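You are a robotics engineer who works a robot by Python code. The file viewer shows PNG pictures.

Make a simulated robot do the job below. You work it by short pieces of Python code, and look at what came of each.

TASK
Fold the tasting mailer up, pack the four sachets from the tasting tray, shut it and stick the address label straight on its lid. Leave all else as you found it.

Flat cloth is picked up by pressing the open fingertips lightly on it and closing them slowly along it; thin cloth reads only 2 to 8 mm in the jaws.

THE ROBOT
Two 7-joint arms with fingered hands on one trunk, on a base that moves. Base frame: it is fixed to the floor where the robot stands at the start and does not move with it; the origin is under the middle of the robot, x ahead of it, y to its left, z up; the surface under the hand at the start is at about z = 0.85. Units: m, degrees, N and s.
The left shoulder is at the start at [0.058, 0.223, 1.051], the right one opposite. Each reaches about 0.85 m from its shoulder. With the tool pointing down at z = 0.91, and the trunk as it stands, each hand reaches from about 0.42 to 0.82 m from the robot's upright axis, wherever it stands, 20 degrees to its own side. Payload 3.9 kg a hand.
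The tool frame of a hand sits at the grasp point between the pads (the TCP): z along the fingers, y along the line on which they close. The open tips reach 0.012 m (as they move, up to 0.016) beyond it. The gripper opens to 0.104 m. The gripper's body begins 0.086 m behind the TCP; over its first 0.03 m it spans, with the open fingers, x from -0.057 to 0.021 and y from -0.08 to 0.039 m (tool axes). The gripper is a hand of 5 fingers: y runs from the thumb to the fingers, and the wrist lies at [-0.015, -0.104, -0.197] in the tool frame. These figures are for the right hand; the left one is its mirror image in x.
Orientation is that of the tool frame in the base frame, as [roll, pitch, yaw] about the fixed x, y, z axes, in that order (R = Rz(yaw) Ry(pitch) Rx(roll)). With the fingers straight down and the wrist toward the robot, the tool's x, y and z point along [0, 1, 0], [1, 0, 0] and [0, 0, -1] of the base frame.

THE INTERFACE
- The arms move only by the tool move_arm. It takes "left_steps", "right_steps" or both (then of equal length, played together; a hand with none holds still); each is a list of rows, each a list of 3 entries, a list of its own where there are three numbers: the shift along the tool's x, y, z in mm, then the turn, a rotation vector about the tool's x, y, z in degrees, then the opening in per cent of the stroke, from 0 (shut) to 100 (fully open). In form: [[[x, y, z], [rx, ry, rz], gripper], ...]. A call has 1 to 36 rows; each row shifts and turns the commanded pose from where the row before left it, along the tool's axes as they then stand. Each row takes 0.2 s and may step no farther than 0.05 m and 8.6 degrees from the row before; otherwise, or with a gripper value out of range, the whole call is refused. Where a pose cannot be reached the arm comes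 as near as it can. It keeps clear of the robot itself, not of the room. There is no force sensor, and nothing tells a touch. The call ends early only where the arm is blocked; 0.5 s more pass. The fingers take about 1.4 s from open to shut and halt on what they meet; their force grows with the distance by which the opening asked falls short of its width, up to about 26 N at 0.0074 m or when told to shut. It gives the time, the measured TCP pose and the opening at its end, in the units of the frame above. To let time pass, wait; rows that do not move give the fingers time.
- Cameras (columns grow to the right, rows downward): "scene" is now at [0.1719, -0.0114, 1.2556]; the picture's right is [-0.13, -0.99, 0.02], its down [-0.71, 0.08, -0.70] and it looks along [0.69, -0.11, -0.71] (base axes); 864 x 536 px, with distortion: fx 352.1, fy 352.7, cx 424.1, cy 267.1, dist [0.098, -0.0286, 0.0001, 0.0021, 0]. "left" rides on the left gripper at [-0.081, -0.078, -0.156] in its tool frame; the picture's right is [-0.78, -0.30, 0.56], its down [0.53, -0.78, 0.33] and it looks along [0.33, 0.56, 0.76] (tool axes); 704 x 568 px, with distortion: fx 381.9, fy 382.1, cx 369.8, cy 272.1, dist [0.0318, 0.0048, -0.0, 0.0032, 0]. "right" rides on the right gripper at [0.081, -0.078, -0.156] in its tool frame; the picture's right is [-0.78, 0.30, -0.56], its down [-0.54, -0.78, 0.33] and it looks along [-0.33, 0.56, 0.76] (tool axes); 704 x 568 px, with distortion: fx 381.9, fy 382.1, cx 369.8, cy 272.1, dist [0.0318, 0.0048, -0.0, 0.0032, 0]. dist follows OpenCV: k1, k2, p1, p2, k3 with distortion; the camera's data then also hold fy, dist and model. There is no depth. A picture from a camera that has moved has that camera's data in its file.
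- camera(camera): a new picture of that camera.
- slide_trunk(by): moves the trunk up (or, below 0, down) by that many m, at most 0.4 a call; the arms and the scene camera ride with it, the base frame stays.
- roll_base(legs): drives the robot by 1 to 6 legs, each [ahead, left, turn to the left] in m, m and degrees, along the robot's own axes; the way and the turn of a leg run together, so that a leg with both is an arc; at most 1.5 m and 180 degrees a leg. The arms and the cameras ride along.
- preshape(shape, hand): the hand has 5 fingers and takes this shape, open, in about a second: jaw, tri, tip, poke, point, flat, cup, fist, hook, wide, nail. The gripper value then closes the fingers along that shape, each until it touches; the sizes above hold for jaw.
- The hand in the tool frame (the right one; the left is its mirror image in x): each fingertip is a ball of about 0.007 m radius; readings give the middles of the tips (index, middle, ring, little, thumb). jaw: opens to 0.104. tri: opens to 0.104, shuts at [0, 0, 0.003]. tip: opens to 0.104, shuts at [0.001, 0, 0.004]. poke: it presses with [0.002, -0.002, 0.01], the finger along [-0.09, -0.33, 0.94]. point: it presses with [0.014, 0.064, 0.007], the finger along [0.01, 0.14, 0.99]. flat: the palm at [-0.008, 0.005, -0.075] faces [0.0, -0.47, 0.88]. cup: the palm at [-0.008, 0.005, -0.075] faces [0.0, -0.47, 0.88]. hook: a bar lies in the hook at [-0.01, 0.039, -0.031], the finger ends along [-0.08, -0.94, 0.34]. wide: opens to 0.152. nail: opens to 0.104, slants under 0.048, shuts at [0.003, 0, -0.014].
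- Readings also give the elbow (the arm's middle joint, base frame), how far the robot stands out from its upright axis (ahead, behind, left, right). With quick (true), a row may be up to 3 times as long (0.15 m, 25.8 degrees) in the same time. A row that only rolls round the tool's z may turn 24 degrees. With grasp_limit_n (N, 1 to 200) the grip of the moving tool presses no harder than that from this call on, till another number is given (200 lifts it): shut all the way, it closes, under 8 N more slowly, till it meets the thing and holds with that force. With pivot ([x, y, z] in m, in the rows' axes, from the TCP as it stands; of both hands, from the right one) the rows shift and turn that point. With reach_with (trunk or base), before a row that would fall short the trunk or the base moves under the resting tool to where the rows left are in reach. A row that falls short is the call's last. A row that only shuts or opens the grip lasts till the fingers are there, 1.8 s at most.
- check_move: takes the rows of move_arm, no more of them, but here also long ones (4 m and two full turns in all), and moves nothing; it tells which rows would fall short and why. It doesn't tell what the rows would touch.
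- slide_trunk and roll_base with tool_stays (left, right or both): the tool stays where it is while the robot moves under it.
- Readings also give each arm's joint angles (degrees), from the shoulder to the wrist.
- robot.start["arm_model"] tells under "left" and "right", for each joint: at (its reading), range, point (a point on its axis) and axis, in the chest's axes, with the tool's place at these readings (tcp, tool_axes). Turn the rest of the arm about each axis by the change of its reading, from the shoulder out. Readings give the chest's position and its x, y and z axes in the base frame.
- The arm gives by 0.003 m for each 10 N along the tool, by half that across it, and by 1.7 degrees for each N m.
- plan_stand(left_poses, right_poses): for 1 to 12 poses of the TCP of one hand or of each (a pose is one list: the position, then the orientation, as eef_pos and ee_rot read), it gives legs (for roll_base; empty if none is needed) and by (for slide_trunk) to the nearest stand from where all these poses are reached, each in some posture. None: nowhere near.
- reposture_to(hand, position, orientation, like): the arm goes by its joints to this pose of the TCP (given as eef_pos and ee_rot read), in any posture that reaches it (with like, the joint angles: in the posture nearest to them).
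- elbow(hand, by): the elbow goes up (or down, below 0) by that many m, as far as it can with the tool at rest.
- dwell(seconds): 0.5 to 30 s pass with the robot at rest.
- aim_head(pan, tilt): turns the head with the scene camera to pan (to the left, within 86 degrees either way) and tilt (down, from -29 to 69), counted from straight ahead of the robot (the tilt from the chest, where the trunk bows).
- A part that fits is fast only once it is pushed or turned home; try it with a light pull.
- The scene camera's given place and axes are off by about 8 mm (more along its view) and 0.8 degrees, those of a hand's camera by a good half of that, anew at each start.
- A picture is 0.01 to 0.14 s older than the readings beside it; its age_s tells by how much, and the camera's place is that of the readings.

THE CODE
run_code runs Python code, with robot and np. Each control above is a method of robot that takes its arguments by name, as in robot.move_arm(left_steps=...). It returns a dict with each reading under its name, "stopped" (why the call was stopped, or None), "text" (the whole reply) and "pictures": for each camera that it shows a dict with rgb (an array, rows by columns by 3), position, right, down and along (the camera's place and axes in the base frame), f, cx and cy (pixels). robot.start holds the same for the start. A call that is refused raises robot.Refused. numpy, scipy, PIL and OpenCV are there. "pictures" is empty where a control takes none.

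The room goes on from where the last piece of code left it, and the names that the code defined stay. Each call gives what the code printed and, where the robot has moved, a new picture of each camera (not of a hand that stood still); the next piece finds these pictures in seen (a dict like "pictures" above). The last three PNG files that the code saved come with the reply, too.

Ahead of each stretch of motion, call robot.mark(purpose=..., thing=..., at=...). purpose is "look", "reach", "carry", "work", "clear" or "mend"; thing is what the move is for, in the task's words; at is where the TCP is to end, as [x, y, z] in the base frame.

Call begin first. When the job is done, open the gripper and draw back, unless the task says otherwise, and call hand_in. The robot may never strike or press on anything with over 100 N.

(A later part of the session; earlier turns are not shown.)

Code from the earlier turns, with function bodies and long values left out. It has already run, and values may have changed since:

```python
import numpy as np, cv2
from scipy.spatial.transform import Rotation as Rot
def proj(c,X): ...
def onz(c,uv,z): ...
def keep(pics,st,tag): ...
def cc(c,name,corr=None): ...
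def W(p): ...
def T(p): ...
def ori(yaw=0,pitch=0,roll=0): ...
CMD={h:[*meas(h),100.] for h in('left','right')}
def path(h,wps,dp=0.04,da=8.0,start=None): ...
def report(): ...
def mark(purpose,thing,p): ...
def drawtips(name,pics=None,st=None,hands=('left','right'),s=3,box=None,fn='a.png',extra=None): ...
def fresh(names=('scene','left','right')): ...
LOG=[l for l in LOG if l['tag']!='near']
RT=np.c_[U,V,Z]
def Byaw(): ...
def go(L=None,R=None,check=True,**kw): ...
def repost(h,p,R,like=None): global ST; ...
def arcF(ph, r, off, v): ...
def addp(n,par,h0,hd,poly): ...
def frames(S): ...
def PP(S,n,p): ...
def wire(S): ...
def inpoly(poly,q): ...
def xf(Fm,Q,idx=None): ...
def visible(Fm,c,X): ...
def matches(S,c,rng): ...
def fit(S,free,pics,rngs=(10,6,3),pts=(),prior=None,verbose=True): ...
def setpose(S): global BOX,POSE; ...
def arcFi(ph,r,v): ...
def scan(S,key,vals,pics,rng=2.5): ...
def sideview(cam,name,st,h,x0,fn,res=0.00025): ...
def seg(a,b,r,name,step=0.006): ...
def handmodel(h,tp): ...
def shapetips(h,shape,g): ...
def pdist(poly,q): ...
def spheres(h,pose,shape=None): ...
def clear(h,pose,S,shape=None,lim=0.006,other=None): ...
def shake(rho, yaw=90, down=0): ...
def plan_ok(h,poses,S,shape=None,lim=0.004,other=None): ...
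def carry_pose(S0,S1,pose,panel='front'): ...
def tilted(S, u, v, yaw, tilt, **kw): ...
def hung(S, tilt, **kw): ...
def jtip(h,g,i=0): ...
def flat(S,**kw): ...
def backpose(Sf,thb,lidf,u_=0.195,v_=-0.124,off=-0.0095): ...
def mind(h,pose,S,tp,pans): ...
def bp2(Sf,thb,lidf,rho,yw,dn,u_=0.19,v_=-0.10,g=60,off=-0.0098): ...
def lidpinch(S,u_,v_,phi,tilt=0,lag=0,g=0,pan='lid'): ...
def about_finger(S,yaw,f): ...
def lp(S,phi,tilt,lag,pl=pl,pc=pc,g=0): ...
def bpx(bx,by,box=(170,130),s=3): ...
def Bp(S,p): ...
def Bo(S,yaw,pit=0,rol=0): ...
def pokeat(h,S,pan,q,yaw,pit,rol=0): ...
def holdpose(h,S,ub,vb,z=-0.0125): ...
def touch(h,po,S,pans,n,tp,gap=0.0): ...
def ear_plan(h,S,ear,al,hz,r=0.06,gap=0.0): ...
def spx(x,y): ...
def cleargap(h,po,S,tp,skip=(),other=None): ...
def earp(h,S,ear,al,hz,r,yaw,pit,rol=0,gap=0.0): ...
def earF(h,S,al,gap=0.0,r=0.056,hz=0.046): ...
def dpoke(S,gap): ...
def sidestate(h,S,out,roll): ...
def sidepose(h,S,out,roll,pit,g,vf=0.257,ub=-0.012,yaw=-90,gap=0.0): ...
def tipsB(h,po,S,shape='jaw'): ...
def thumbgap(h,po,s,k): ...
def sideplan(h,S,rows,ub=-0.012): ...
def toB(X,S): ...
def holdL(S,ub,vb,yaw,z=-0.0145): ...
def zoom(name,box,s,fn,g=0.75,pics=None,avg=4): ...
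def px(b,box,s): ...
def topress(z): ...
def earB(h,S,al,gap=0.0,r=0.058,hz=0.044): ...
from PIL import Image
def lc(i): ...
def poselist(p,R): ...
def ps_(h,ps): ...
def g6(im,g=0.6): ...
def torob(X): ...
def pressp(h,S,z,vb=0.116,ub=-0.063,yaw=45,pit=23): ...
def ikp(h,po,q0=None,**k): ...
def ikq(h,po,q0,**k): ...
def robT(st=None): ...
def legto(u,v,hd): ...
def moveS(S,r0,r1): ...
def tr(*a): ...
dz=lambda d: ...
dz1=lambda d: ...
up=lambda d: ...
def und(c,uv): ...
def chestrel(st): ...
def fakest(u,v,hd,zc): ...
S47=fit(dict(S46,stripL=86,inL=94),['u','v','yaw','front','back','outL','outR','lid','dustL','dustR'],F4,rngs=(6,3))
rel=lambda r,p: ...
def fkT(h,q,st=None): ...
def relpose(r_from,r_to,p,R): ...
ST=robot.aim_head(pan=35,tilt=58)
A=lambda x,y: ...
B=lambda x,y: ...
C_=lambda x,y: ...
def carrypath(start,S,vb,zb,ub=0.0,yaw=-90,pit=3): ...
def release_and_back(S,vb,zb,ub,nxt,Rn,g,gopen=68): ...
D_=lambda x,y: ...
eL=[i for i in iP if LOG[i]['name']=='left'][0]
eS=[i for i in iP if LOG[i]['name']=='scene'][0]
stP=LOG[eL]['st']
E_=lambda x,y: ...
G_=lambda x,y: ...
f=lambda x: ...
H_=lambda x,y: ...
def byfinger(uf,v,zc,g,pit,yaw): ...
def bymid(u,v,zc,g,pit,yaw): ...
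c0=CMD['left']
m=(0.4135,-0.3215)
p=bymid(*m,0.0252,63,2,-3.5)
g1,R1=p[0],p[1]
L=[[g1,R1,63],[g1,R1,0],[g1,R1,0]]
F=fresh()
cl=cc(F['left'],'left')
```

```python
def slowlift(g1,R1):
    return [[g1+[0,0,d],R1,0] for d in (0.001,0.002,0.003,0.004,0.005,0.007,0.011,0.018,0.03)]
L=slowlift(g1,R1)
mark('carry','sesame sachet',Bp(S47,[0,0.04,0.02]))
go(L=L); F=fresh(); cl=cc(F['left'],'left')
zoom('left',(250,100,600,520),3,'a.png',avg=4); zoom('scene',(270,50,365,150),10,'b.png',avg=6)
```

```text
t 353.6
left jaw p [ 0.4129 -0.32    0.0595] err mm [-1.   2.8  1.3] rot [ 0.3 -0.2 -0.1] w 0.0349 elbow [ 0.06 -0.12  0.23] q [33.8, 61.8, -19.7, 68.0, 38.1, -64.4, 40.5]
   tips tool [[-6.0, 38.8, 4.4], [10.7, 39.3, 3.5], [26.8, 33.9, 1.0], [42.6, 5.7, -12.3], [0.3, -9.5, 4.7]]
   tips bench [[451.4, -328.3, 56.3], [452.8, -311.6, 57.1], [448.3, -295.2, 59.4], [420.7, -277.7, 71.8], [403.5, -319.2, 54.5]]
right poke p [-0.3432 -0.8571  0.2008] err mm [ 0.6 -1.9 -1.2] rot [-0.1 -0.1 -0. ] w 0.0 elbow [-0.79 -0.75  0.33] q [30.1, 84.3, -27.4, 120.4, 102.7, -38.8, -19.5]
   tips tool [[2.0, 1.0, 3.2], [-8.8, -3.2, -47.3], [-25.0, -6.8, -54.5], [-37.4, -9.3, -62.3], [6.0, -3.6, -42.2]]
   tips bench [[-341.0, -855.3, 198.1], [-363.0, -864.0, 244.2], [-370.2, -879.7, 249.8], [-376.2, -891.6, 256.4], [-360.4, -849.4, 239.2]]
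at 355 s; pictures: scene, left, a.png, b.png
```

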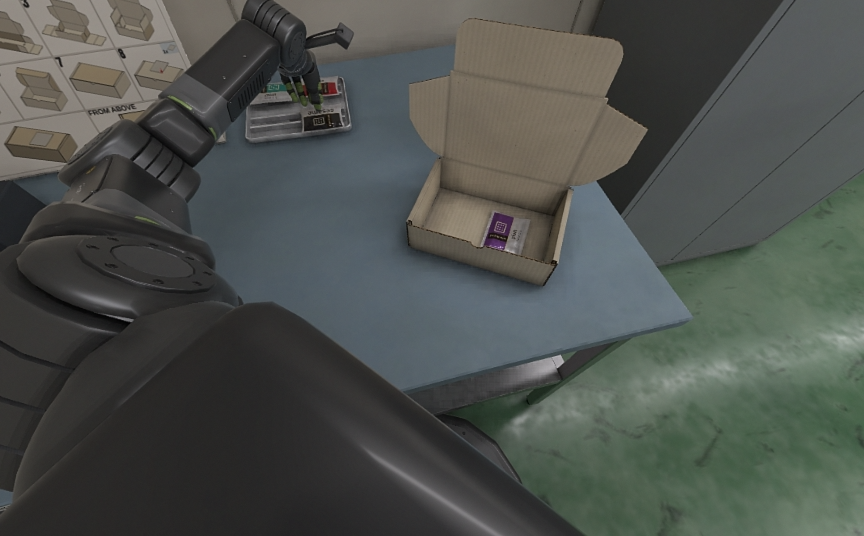

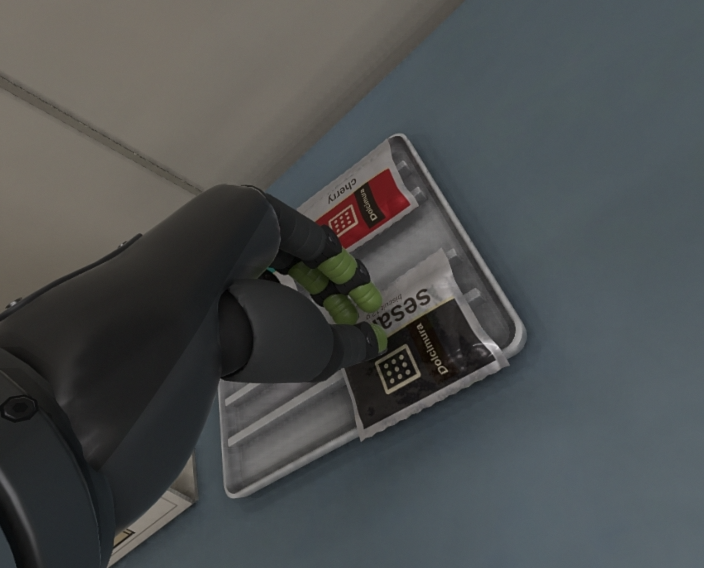

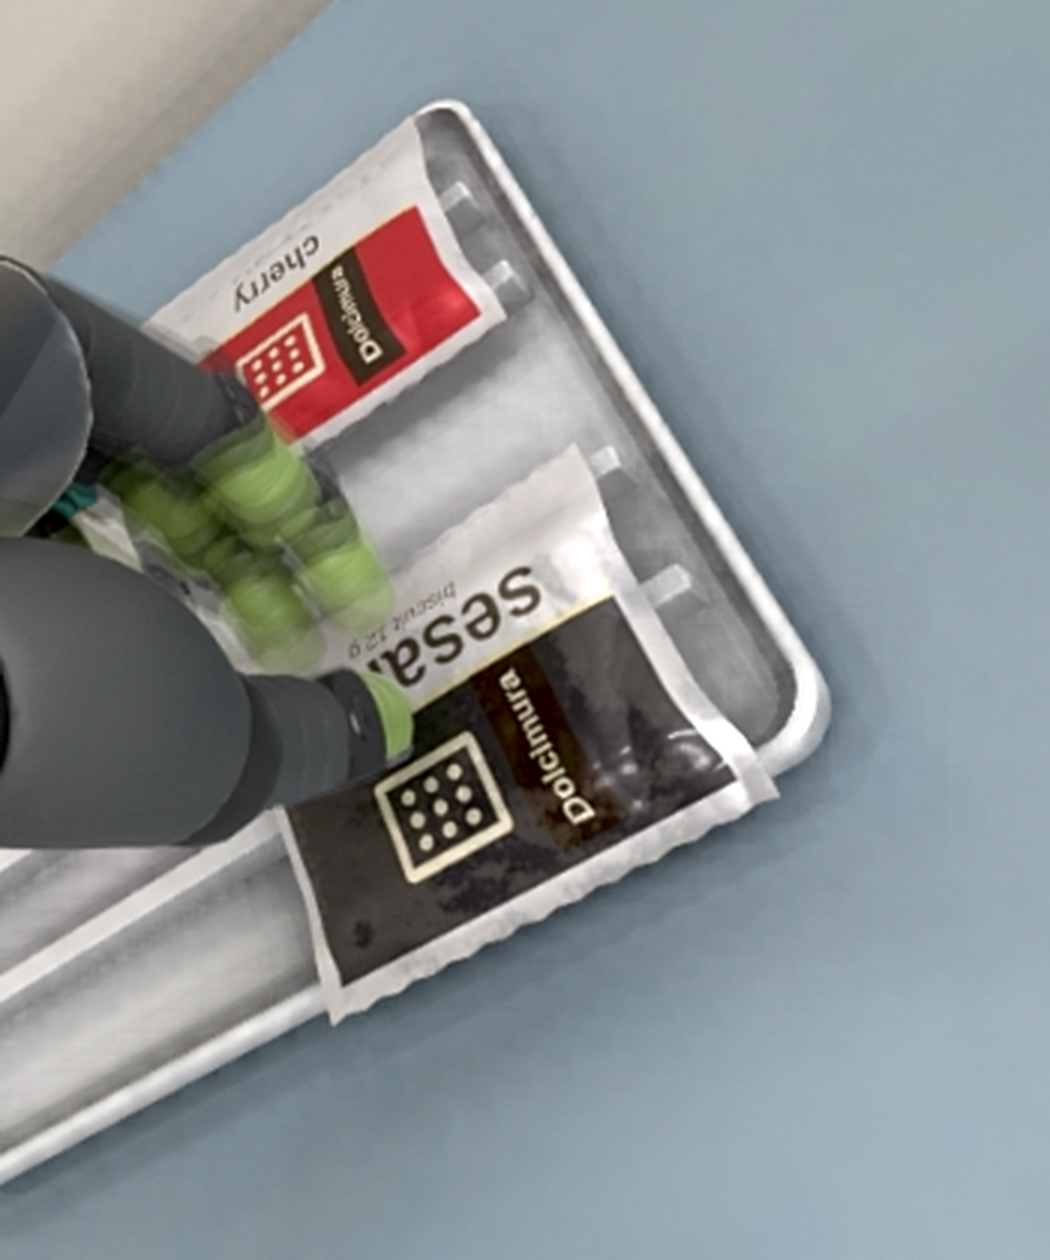

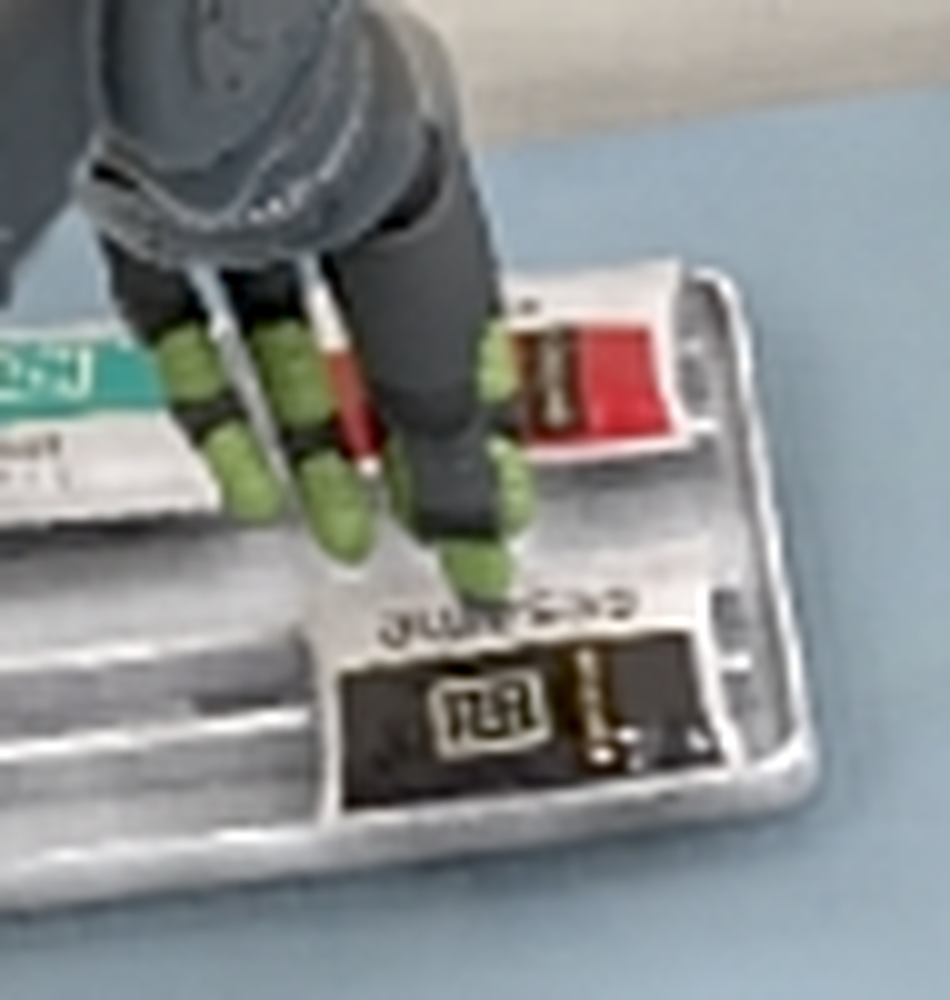

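```python
keep(F,ST,'sesameMiss4')
drawtips('scene',pics={'scene':LOG[eS]['cam']},st=stP,hands=('left',),box=(465,180,560,265),s=12,fn='a.png')
drawtips('left',pics={'left':LOG[eL]['cam']},st=stP,hands=('left',),box=(270,220,500,450),s=5,fn='b.png')
# side view of the right jaw from the left camera, stored earlier
i=[i for i,e in enumerate(LOG) if e['tag']=='lockedR2' and e['name']=='right'][0]
drawtips('right',pics={'right':LOG[i]['cam']},st=LOG[i]['st'],hands=('left',),box=(380,20,540,190),s=6,fn='c.png')
```

```text
at 355 s; pictures: a.png, b.png, c.png
```

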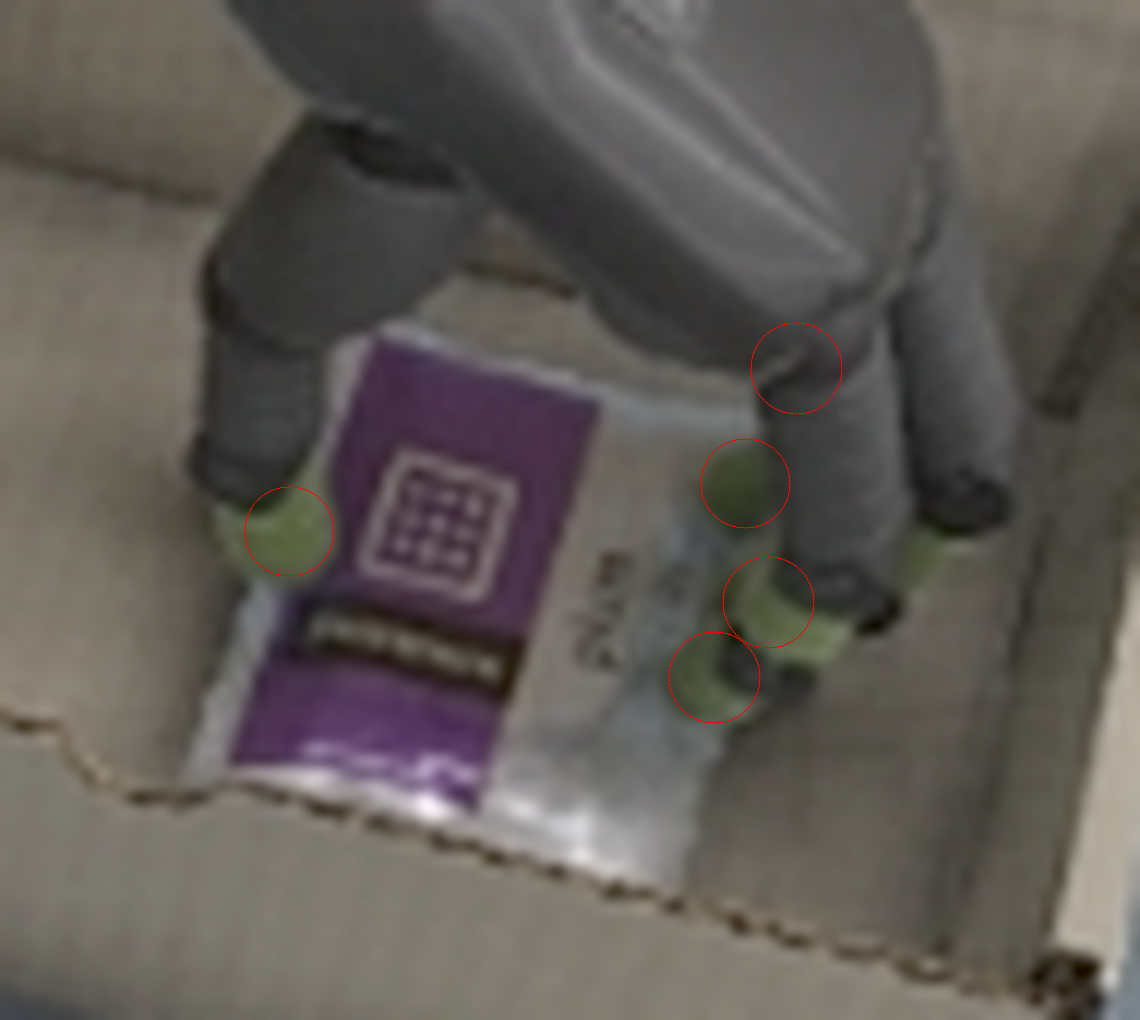

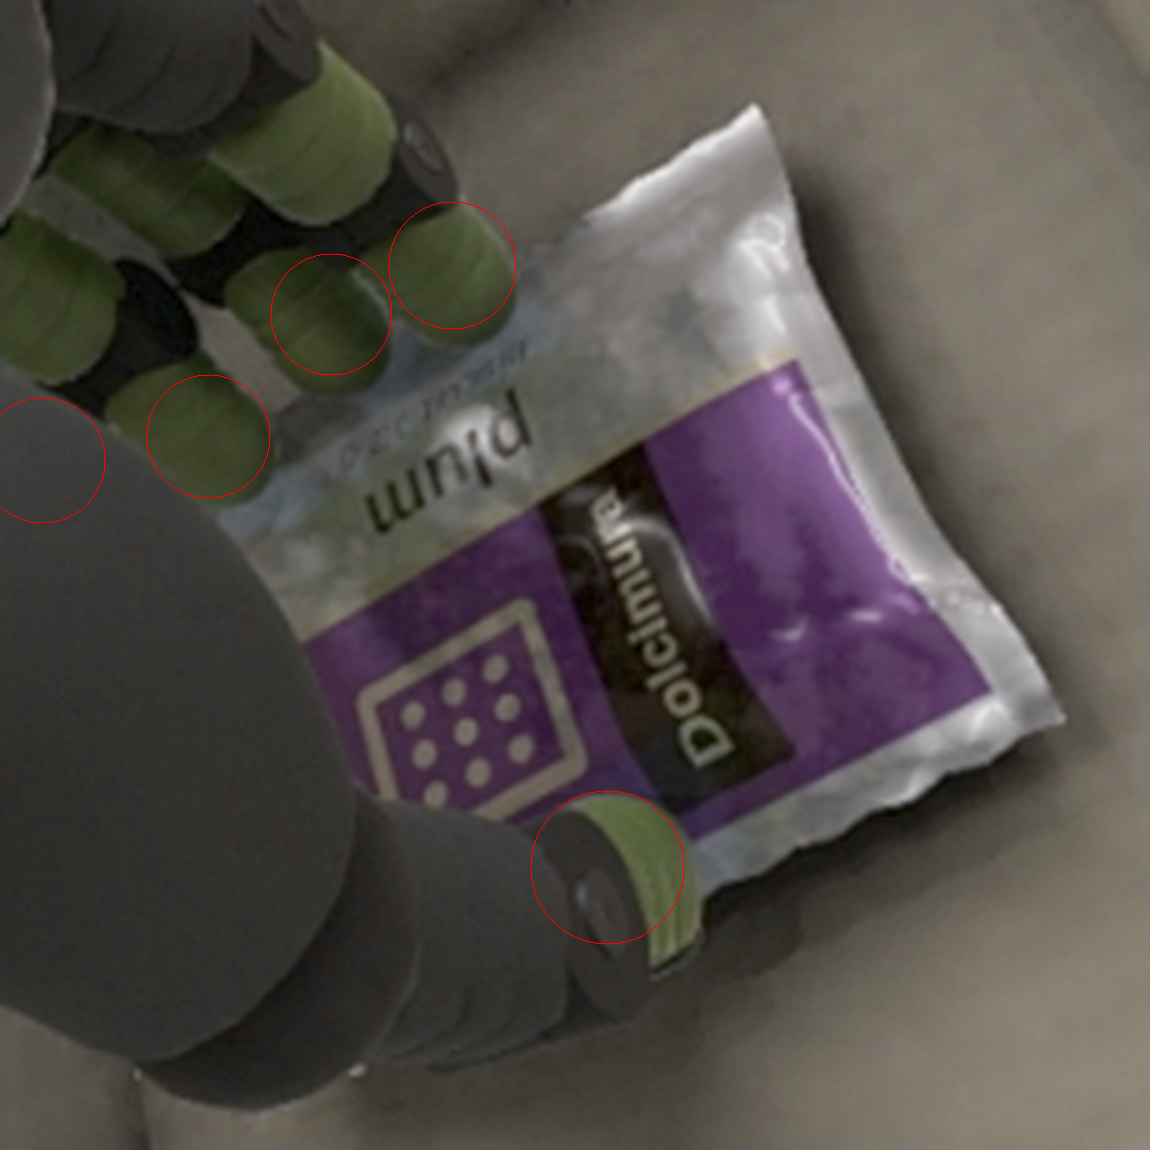

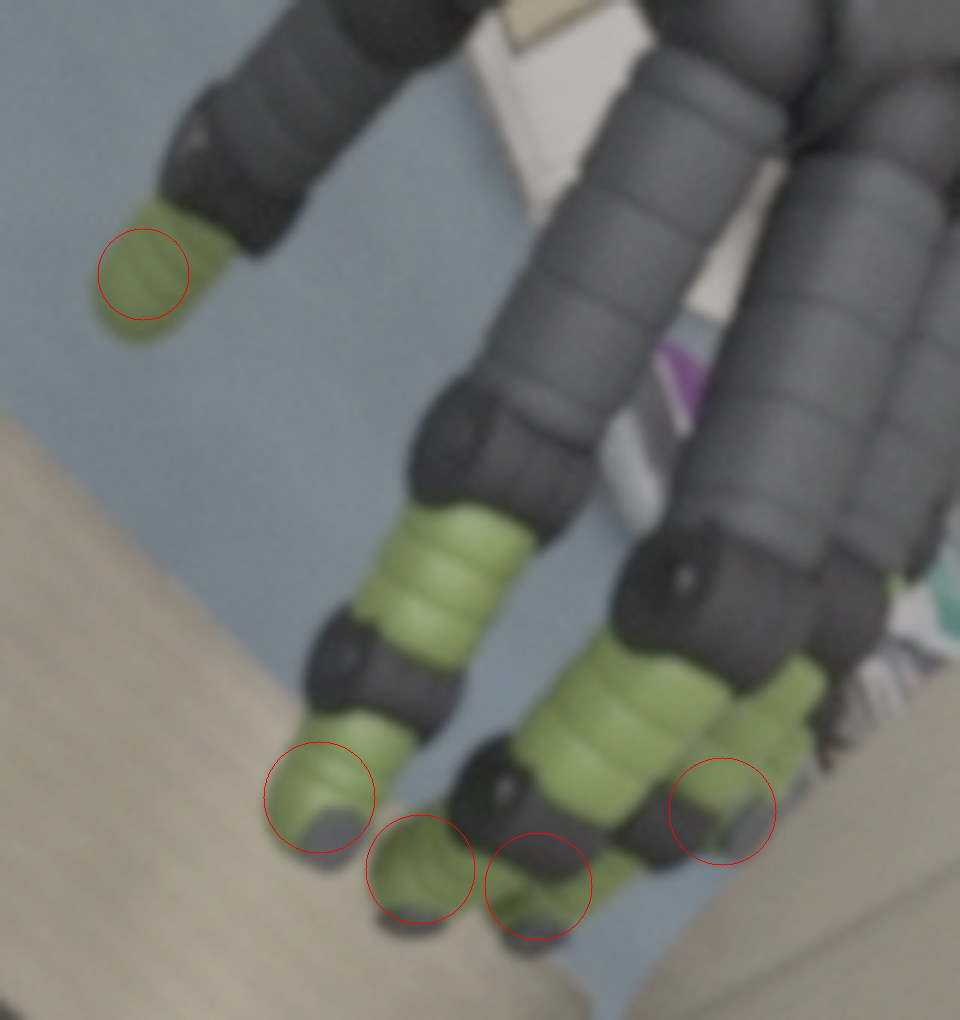

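```python
iF=[i for i,e in enumerate(LOG) if e['tag']=='sesameFlat']; cLf=lc([i for i in iF if LOG[i]['name']=='left'][0]); cSf=lc([i for i in iF if LOG[i]['name']=='scene'][0]); stF=LOG[iF[0]]['st']
def posest(st,h='left'): return T(np.array(st[h+'_eef_pos'])),RT.T@Rot.from_euler('xyz',st[h+'_ee_rot'],degrees=True).as_matrix()
def camat(c,st,p,R):
    p0,R0=posest(st); D=RT@R@R0.T@RT.T; d=dict(c); d['position']=W(p)+D@(c['position']-W(p0))
    for k in('right','down','along'): d[k]=D@np.array(c[k])
    return d
p3,R3=np.array([0.4271,-0.325,0.0266]),ori(-4.1,1.6); c3=camat(cLf,stF,p3,R3)
for k,a,b in [('FR',(405,350),(800,497)),('NR',(690,722),(885,870)),('NL',(238,1035),(395,945)),('black FR',(478,532),(803,665)),('black NR',(645,717),(862,850)),('logo',(320,797),None),('rail1',(605,528),(893,748)),('che NR',(415,262),None)]:
    if b: X=tr((c3,D_(*a)),(cSf,H_(*b))); print(k,T(X).round(4),((T(X)-p3)@R3*1000).round(1),(proj(c3,X)[0]-D_(*a)).round(1))
cl=cc(F['left'],'left'); cs=cc(F['scene'],'scene'); J_=lambda x,y:(270+x/10-0.5,50+y/10-0.5)
print('now')
for k,a,b in [('NR',(780,795),(750,778)),('NL',(333,1025),(325,825)),('black NR',(738,782),(728,765)),('black NL',(343,987),(343,812)),('black FR',(613,596),(702,630)),('logo',(441,808),(490,712)),('rail1',(682,570),(748,662)),('che NR',(507,318),(692,445)),('rim corner',(810,715),(800,765))]:
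    X=tr((cl,D_(*a)),(cs,J_(*b))); print(k,T(X).round(4),(proj(cl,X)[0]-D_(*a)).round(1),T(onz(cl,D_(*a),0.871))[0].round(4))
print('FR',T(onz(cl,D_(575,443),0.872))[0].round(4),T(onz(cl,D_(575,443),0.876))[0].round(4),'rail2',T(onz(cl,D_(612,447),0.865))[0].round(4),T(onz(cl,D_(620,467),0.865))[0].round(4))
```

```text
FR [ 0.4507 -0.3668  0.0541] [-40.   27.2 -26.8] [-1.3  0.1]
NR [ 0.394  -0.3667  0.0174] [-44.  -30.3   8.4] [-2.6  0.9]
NL [ 0.3911 -0.2767  0.0188] [ 45.6 -39.6   6.7] [-4.1 -0.3]
black FR [ 0.4274 -0.3595  0.0378] [-34.4   3.1 -11.1] [ 0.2 -0. ]
black NR [ 0.3968 -0.3628  0.0203] [-39.9 -27.7   5.5] [-1.2  0.3]
rail1 [ 0.4266 -0.3725  0.019 ] [-47.5   2.6   7.7] [-0.4  0.1]
now
NR [ 0.3758 -0.3651  0.0179] [ 1.1 -0.4] [ 0.375  -0.3651  0.021 ]
NL [ 0.3798 -0.2734  0.0201] [0. 0.] [ 0.3796 -0.2739  0.021 ]
black NR [ 0.3806 -0.3608  0.0185] [ 1.5 -0.5] [ 0.38   -0.3605  0.021 ]
black NL [ 0.3852 -0.2772  0.0187] [0.3 0. ] [ 0.3845 -0.2785  0.021 ]
black FR [ 0.416  -0.3613  0.0272] [ 3.  -0.9] [ 0.4197 -0.3585  0.021 ]
logo [ 0.4011 -0.313   0.0257] [ 0.5 -0. ] [ 0.4033 -0.3106  0.021 ]
rail1 [ 0.4197 -0.3709  0.0145] [ 0.5 -0.2] [ 0.4164 -0.3714  0.021 ]
che NR [ 0.4857 -0.37    0.0245] [ 0.3 -0.1] [ 0.4889 -0.3694  0.021 ]
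rim corner [ 0.3863 -0.376   0.0113] [ 2.4 -1. ] [ 0.3833 -0.3757  0.021 ]
FR [ 0.4513 -0.3676  0.022 ] [ 0.4486 -0.3682  0.026 ] rail2 [ 0.4502 -0.3723  0.015 ] [ 0.4453 -0.3715  0.015 ]
at 355 s; pictures: none, as the robot has not moved
```

```python
vf=-0.3235; Y=-3.3
bf=lambda u,z,g,pit=0:byfinger(u,vf,z,g,pit,Y)
L=path('left',[tuple(bf(0.466,0.046,80))+(5,)])+[bf(0.466,0.034,80),bf(0.465,0.0272,80),bf(0.458,0.0268,80),bf(0.451,0.0265,80),bf(0.4435,0.026,80),bf(0.4395,0.022,80),bf(0.4385,0.017,80),bf(0.4385,0.0142,80)]
mark('mend','sesame sachet',L[-1][0])
go(L=L,grasp_limit_n=4); F=fresh(); cl=cc(F['left'],'left'); keep(F,ST,'cradle1')
zoom('left',(250,100,600,520),3,'a.png',avg=4); zoom('scene',(270,50,365,150),10,'b.png',avg=6)
```

```text
t 358.4
left jaw p [ 0.3911 -0.3211  0.019 ] err mm [1.3 2.1 1.2] rot [ 0.1 -0.  -0. ] w 0.0857 elbow [ 0.05 -0.11  0.22] q [27.6, 61.3, -19.1, 70.8, 37.6, -62.8, 44.5]
   tips tool [[-5.9, 48.5, 4.3], [10.9, 48.5, 3.6], [28.4, 49.5, -0.4], [43.1, 49.7, -15.9], [0.4, -49.2, 3.0]]
   tips bench [[439.2, -329.7, 14.6], [440.2, -312.9, 15.3], [442.2, -295.5, 19.3], [443.2, -280.9, 34.8], [342.0, -317.8, 16.1]]
right poke p [-0.3433 -0.857   0.2008] err mm [ 0.5 -1.8 -1.2] rot [-0.1 -0.1 -0. ] w 0.0 elbow [-0.79 -0.75  0.33] q [30.1, 84.3, -27.4, 120.4, 102.7, -38.8, -19.5]
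   tips tool [[2.0, 1.0, 3.2], [-8.8, -3.2, -47.3], [-25.0, -6.8, -54.5], [-37.4, -9.3, -62.3], [6.0, -3.6, -42.2]]
   tips bench [[-341.1, -855.2, 198.1], [-363.2, -864.0, 244.2], [-370.3, -879.6, 249.8], [-376.4, -891.5, 256.4], [-360.6, -849.4, 239.2]]
at 358 s; pictures: scene, left, a.png, b.png
```

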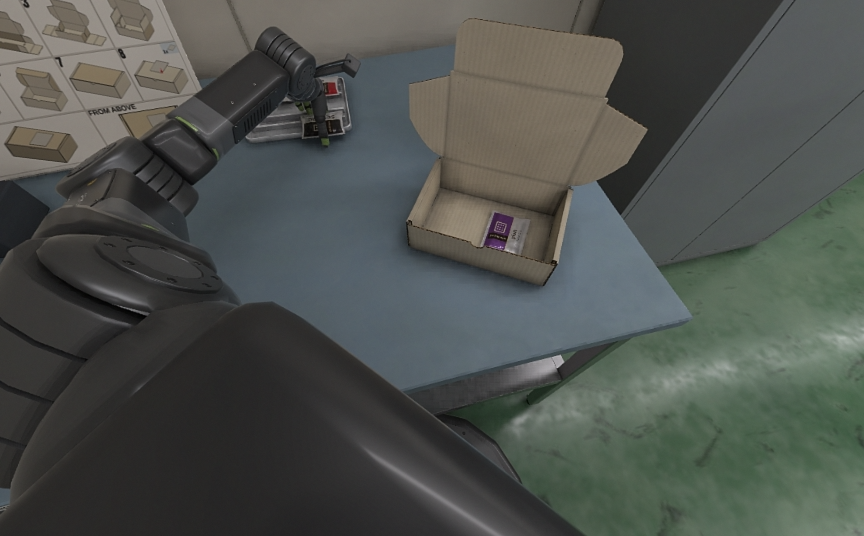

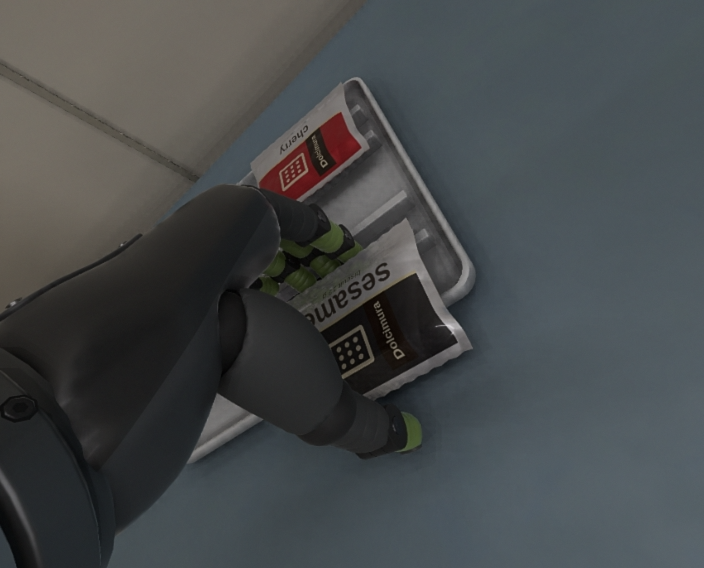

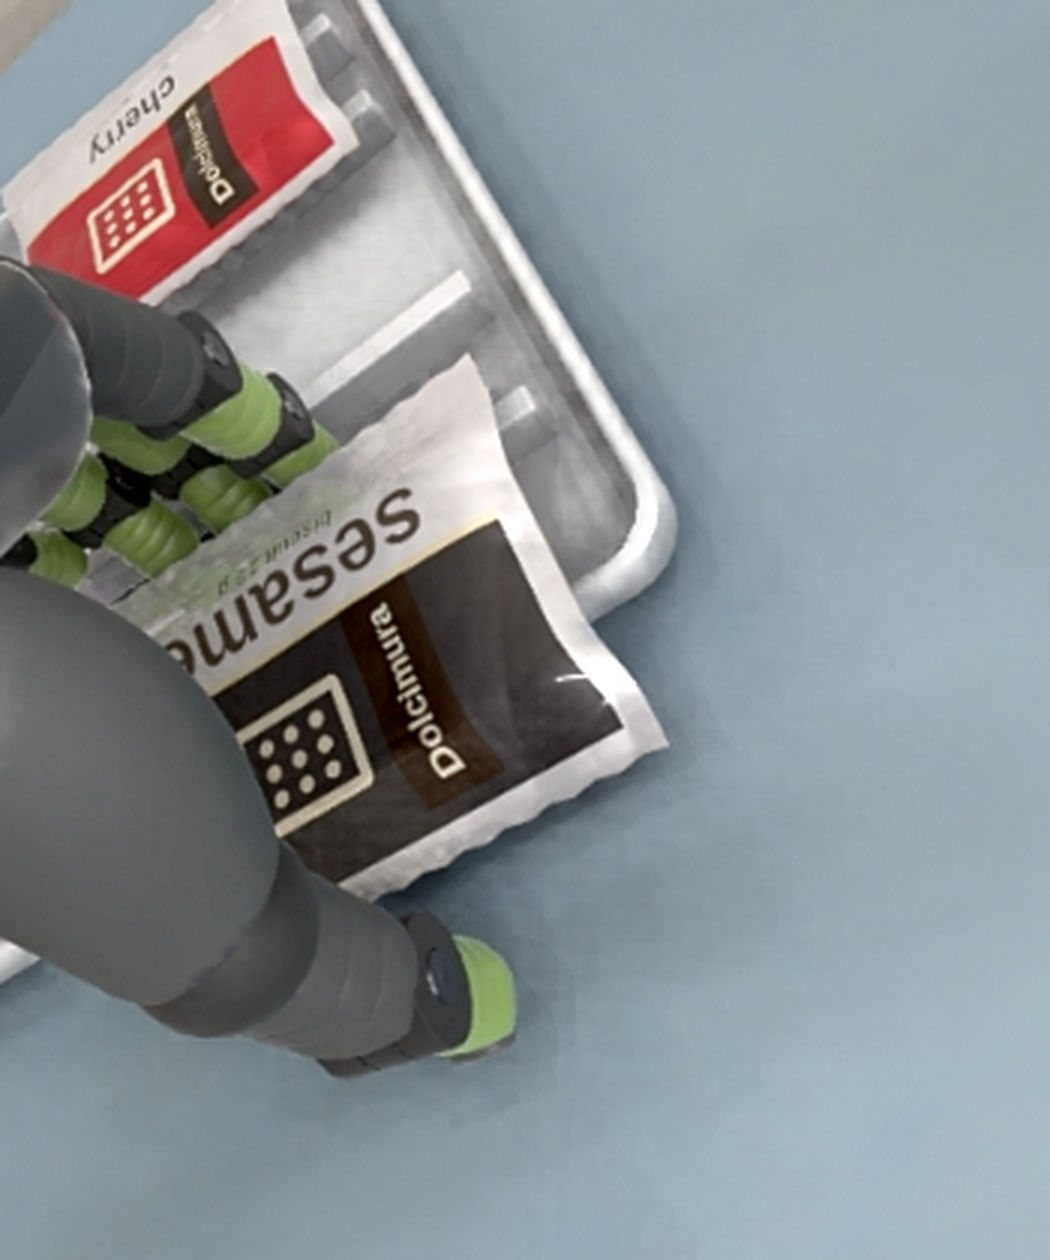

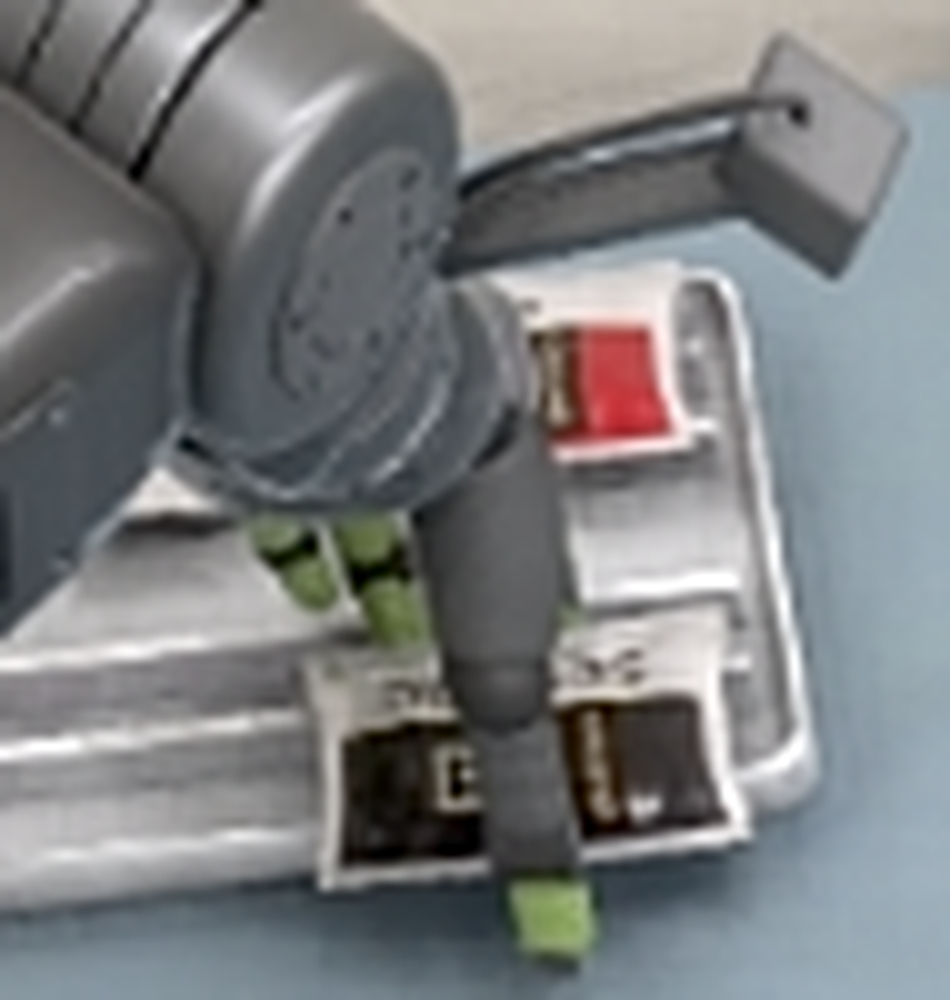

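```python
import inspect
report()
print(CMD['left'])
```

```text
left jaw p [ 0.3911 -0.3211  0.019 ] err mm [1.3 2.1 1.2] rot [ 0.1 -0.  -0. ] w 0.0857 elbow [ 0.05 -0.11  0.22] q [27.6, 61.3, -19.1, 70.8, 37.6, -62.8, 44.5]
   tips tool [[-5.9, 48.5, 4.3], [10.9, 48.5, 3.6], [28.4, 49.5, -0.4], [43.1, 49.7, -15.9], [0.4, -49.2, 3.0]]
   tips bench [[439.2, -329.7, 14.6], [440.2, -312.9, 15.3], [442.2, -295.5, 19.3], [443.2, -280.9, 34.8], [342.0, -317.8, 16.1]]
right poke p [-0.3433 -0.857   0.2008] err mm [ 0.5 -1.8 -1.2] rot [-0.1 -0.1 -0. ] w 0.0 elbow [-0.79 -0.75  0.33] q [30.1, 84.3, -27.4, 120.4, 102.7, -38.8, -19.5]
   tips tool [[2.0, 1.0, 3.2], [-8.8, -3.2, -47.3], [-25.0, -6.8, -54.5], [-37.4, -9.3, -62.3], [6.0, -3.6, -42.2]]
   tips bench [[-341.1, -855.2, 198.1], [-363.2, -864.0, 244.2], [-370.3, -879.6, 249.8], [-376.4, -891.5, 256.4], [-360.6, -849.4, 239.2]]
[array([ 0.38983668, -0.32319824,  0.0178    ]), array([[ 0.05756403,  0.99834182,  0.        ],
       [ 0.99834182, -0.05756403,  0.        ],
       [ 0.        ,  0.        , -1.        ]]), 80]
at 358 s; pictures: none, as the robot has not moved
```

```python
F=fresh()
drawtips('left',pics=F,s=2,fn='a.png',hands=('left',))
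zoom('scene',(240,30,400,170),6,'b.png')
Image.fromarray(F['scene']['rgb']).save('c.png')
```

```text
at 358 s; pictures: a.png, b.png, c.png
```

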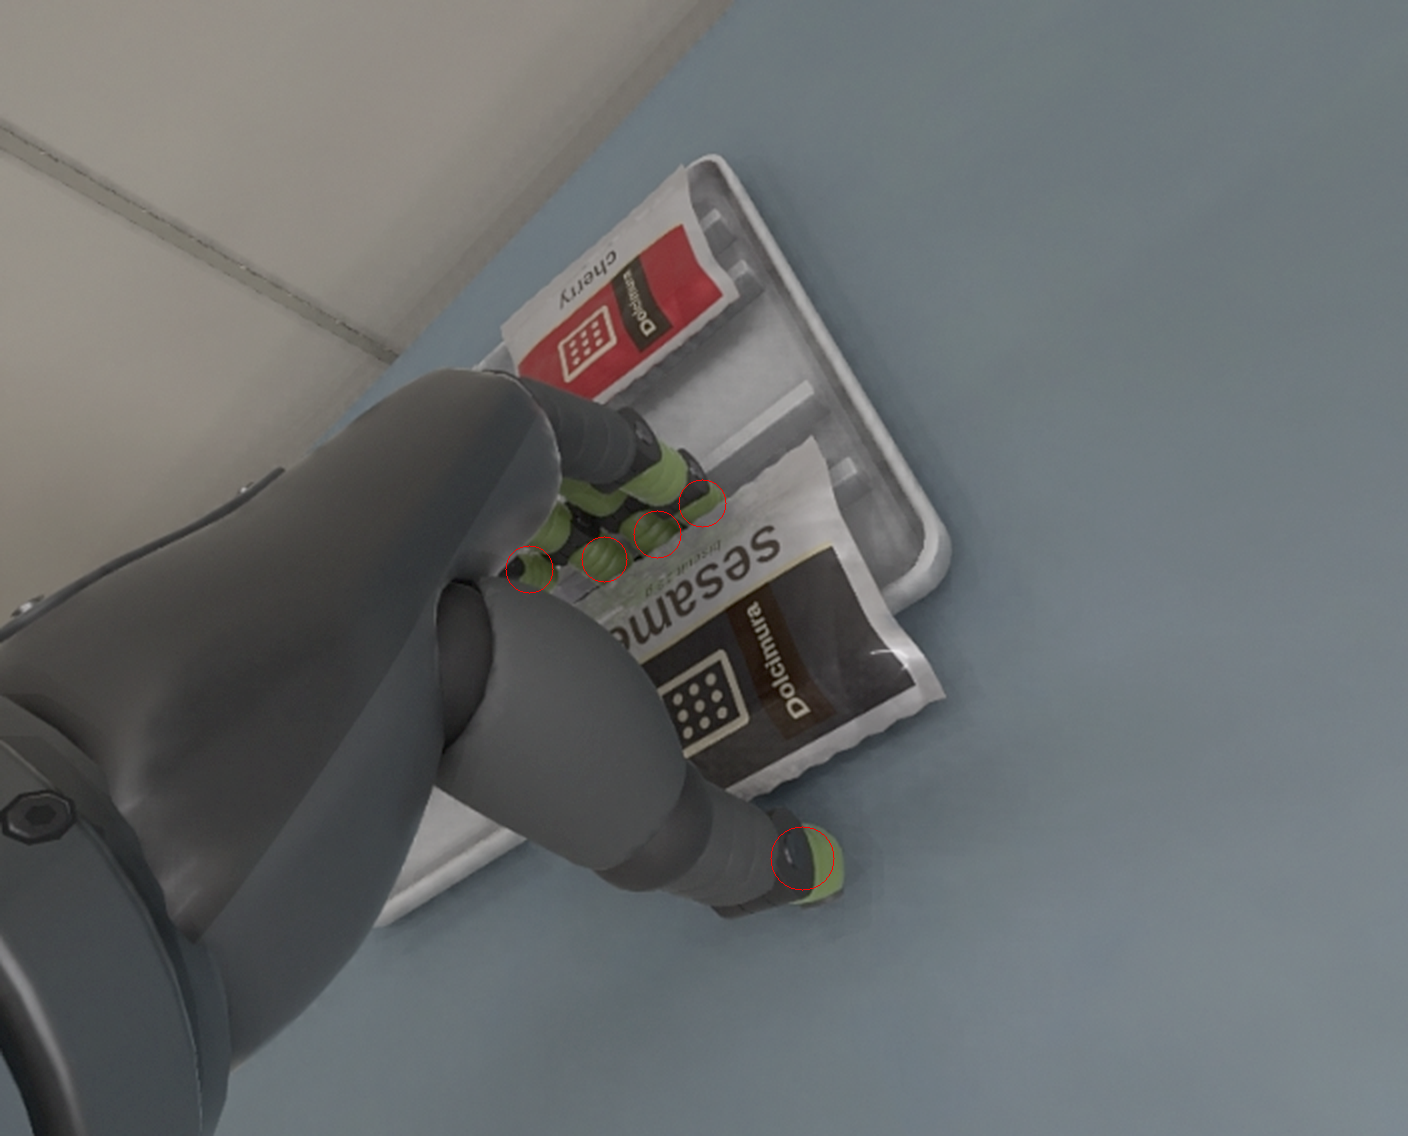

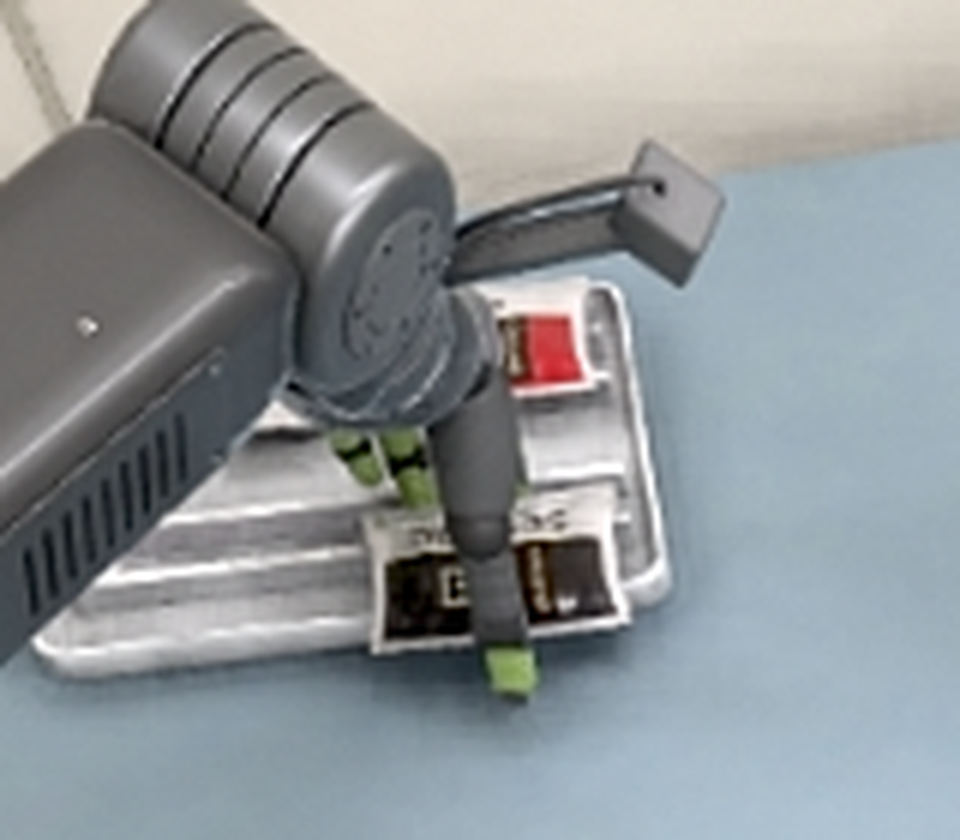

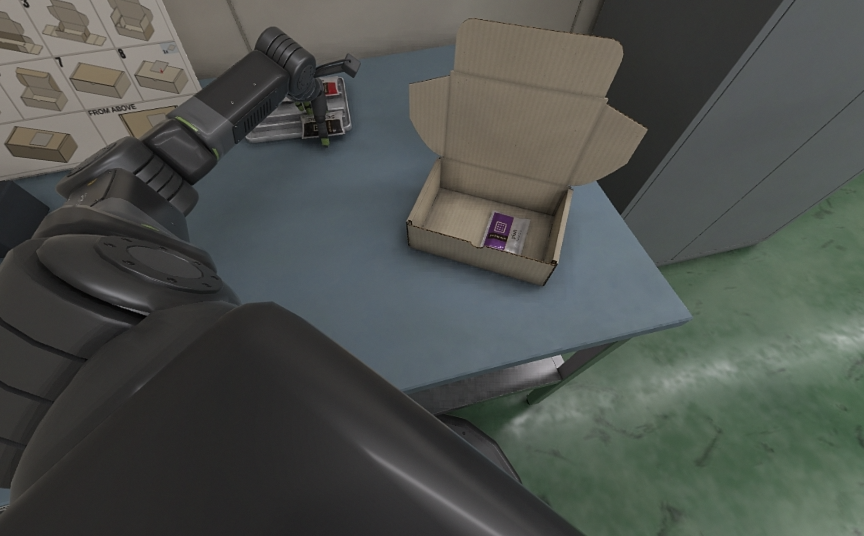

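```python
bf=lambda u,z,g,pit=0:byfinger(u,-0.3235,z,g,pit,-3.3)
gs=[76,72,68,64,60,56]
rows=[]
prev=80
for i,g in enumerate(gs):
    p,R_,_=bf(0.4385-0.0006*(i+1),0.0142,prev)   # the hand trails the fingers by a row
    rows.append([p,R_,g]); prev=g
rows.append(bf(0.4345,0.0142,56)); rows.append(bf(0.4345,0.0142,56))
for r in rows: print(np.round(r[0],4),r[2])
mark('reach','sesame sachet',rows[-1][0])
go(L=rows,grasp_limit_n=4)
report()
F=fresh()
drawtips('left',pics=F,s=2,fn='a.png',hands=('left',))
zoom('scene',(240,30,400,170),6,'b.png')
```

```text
[ 0.3892 -0.3232  0.0178] 76
[ 0.3907 -0.3233  0.0178] 72
[ 0.3922 -0.3234  0.0178] 68
[ 0.3937 -0.3236  0.0179] 64
[ 0.3951 -0.3237  0.0179] 60
[ 0.3966 -0.3238  0.0179] 56
[ 0.3983 -0.3239  0.0179] 56
[ 0.3983 -0.3239  0.0179] 56
t 361.0
left jaw p [ 0.3977 -0.3212  0.0193] err mm [-0.6  2.7  1.4] rot [ 0.1 -0.  -0. ] w 0.0613 elbow [ 0.05 -0.12  0.22] q [30.0, 60.1, -19.7, 67.8, 37.3, -62.4, 42.4]
   tips tool [[-6.1, 36.7, 4.1], [10.9, 37.8, 3.6], [27.4, 37.4, 0.0], [42.2, 35.9, -13.3], [0.0, -40.2, 3.1]]
   tips bench [[434.0, -329.4, 15.1], [436.1, -312.5, 15.6], [436.6, -296.0, 19.2], [436.0, -281.2, 32.5], [357.6, -318.9, 16.3]]
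right poke p [-0.3433 -0.8571  0.2007] err mm [ 0.5 -1.9 -1.3] rot [-0.1 -0.1 -0. ] w 0.0 elbow [-0.79 -0.75  0.33] q [30.1, 84.3, -27.4, 120.4, 102.7, -38.8, -19.5]
   tips tool [[2.0, 1.0, 3.2], [-8.8, -3.2, -47.3], [-25.0, -6.8, -54.5], [-37.4, -9.3, -62.3], [6.0, -3.6, -42.2]]
   tips bench [[-341.1, -855.3, 198.0], [-363.1, -864.1, 244.1], [-370.3, -879.7, 249.7], [-376.3, -891.6, 256.3], [-360.5, -849.5, 239.1]]
left jaw p [ 0.3977 -0.3212  0.0193] err mm [-0.6  2.7  1.4] rot [ 0.1 -0.  -0. ] w 0.0613 elbow [ 0.05 -0.12  0.22] q [30.0, 60.1, -19.7, 67.8, 37.3, -62.4, 42.4]
   tips tool [[-6.1, 36.7, 4.1], [10.9, 37.8, 3.6], [27.4, 37.4, 0.0], [42.2, 35.9, -13.3], [0.0, -40.2, 3.1]]
   tips bench [[434.0, -329.4, 15.1], [436.1, -312.5, 15.6], [436.6, -296.0, 19.2], [436.0, -281.2, 32.5], [357.6, -318.9, 16.3]]
right poke p [-0.3433 -0.8571  0.2007] err mm [ 0.5 -1.9 -1.3] rot [-0.1 -0.1 -0. ] w 0.0 elbow [-0.79 -0.75  0.33] q [30.1, 84.3, -27.4, 120.4, 102.7, -38.8, -19.5]
   tips tool [[2.0, 1.0, 3.2], [-8.8, -3.2, -47.3], [-25.0, -6.8, -54.5], [-37.4, -9.3, -62.3], [6.0, -3.6, -42.2]]
   tips bench [[-341.1, -855.3, 198.0], [-363.1, -864.1, 244.1], [-370.3, -879.7, 249.7], [-376.3, -891.6, 256.3], [-360.5, -849.5, 239.1]]
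at 361 s; pictures: scene, left, a.png, b.png
```

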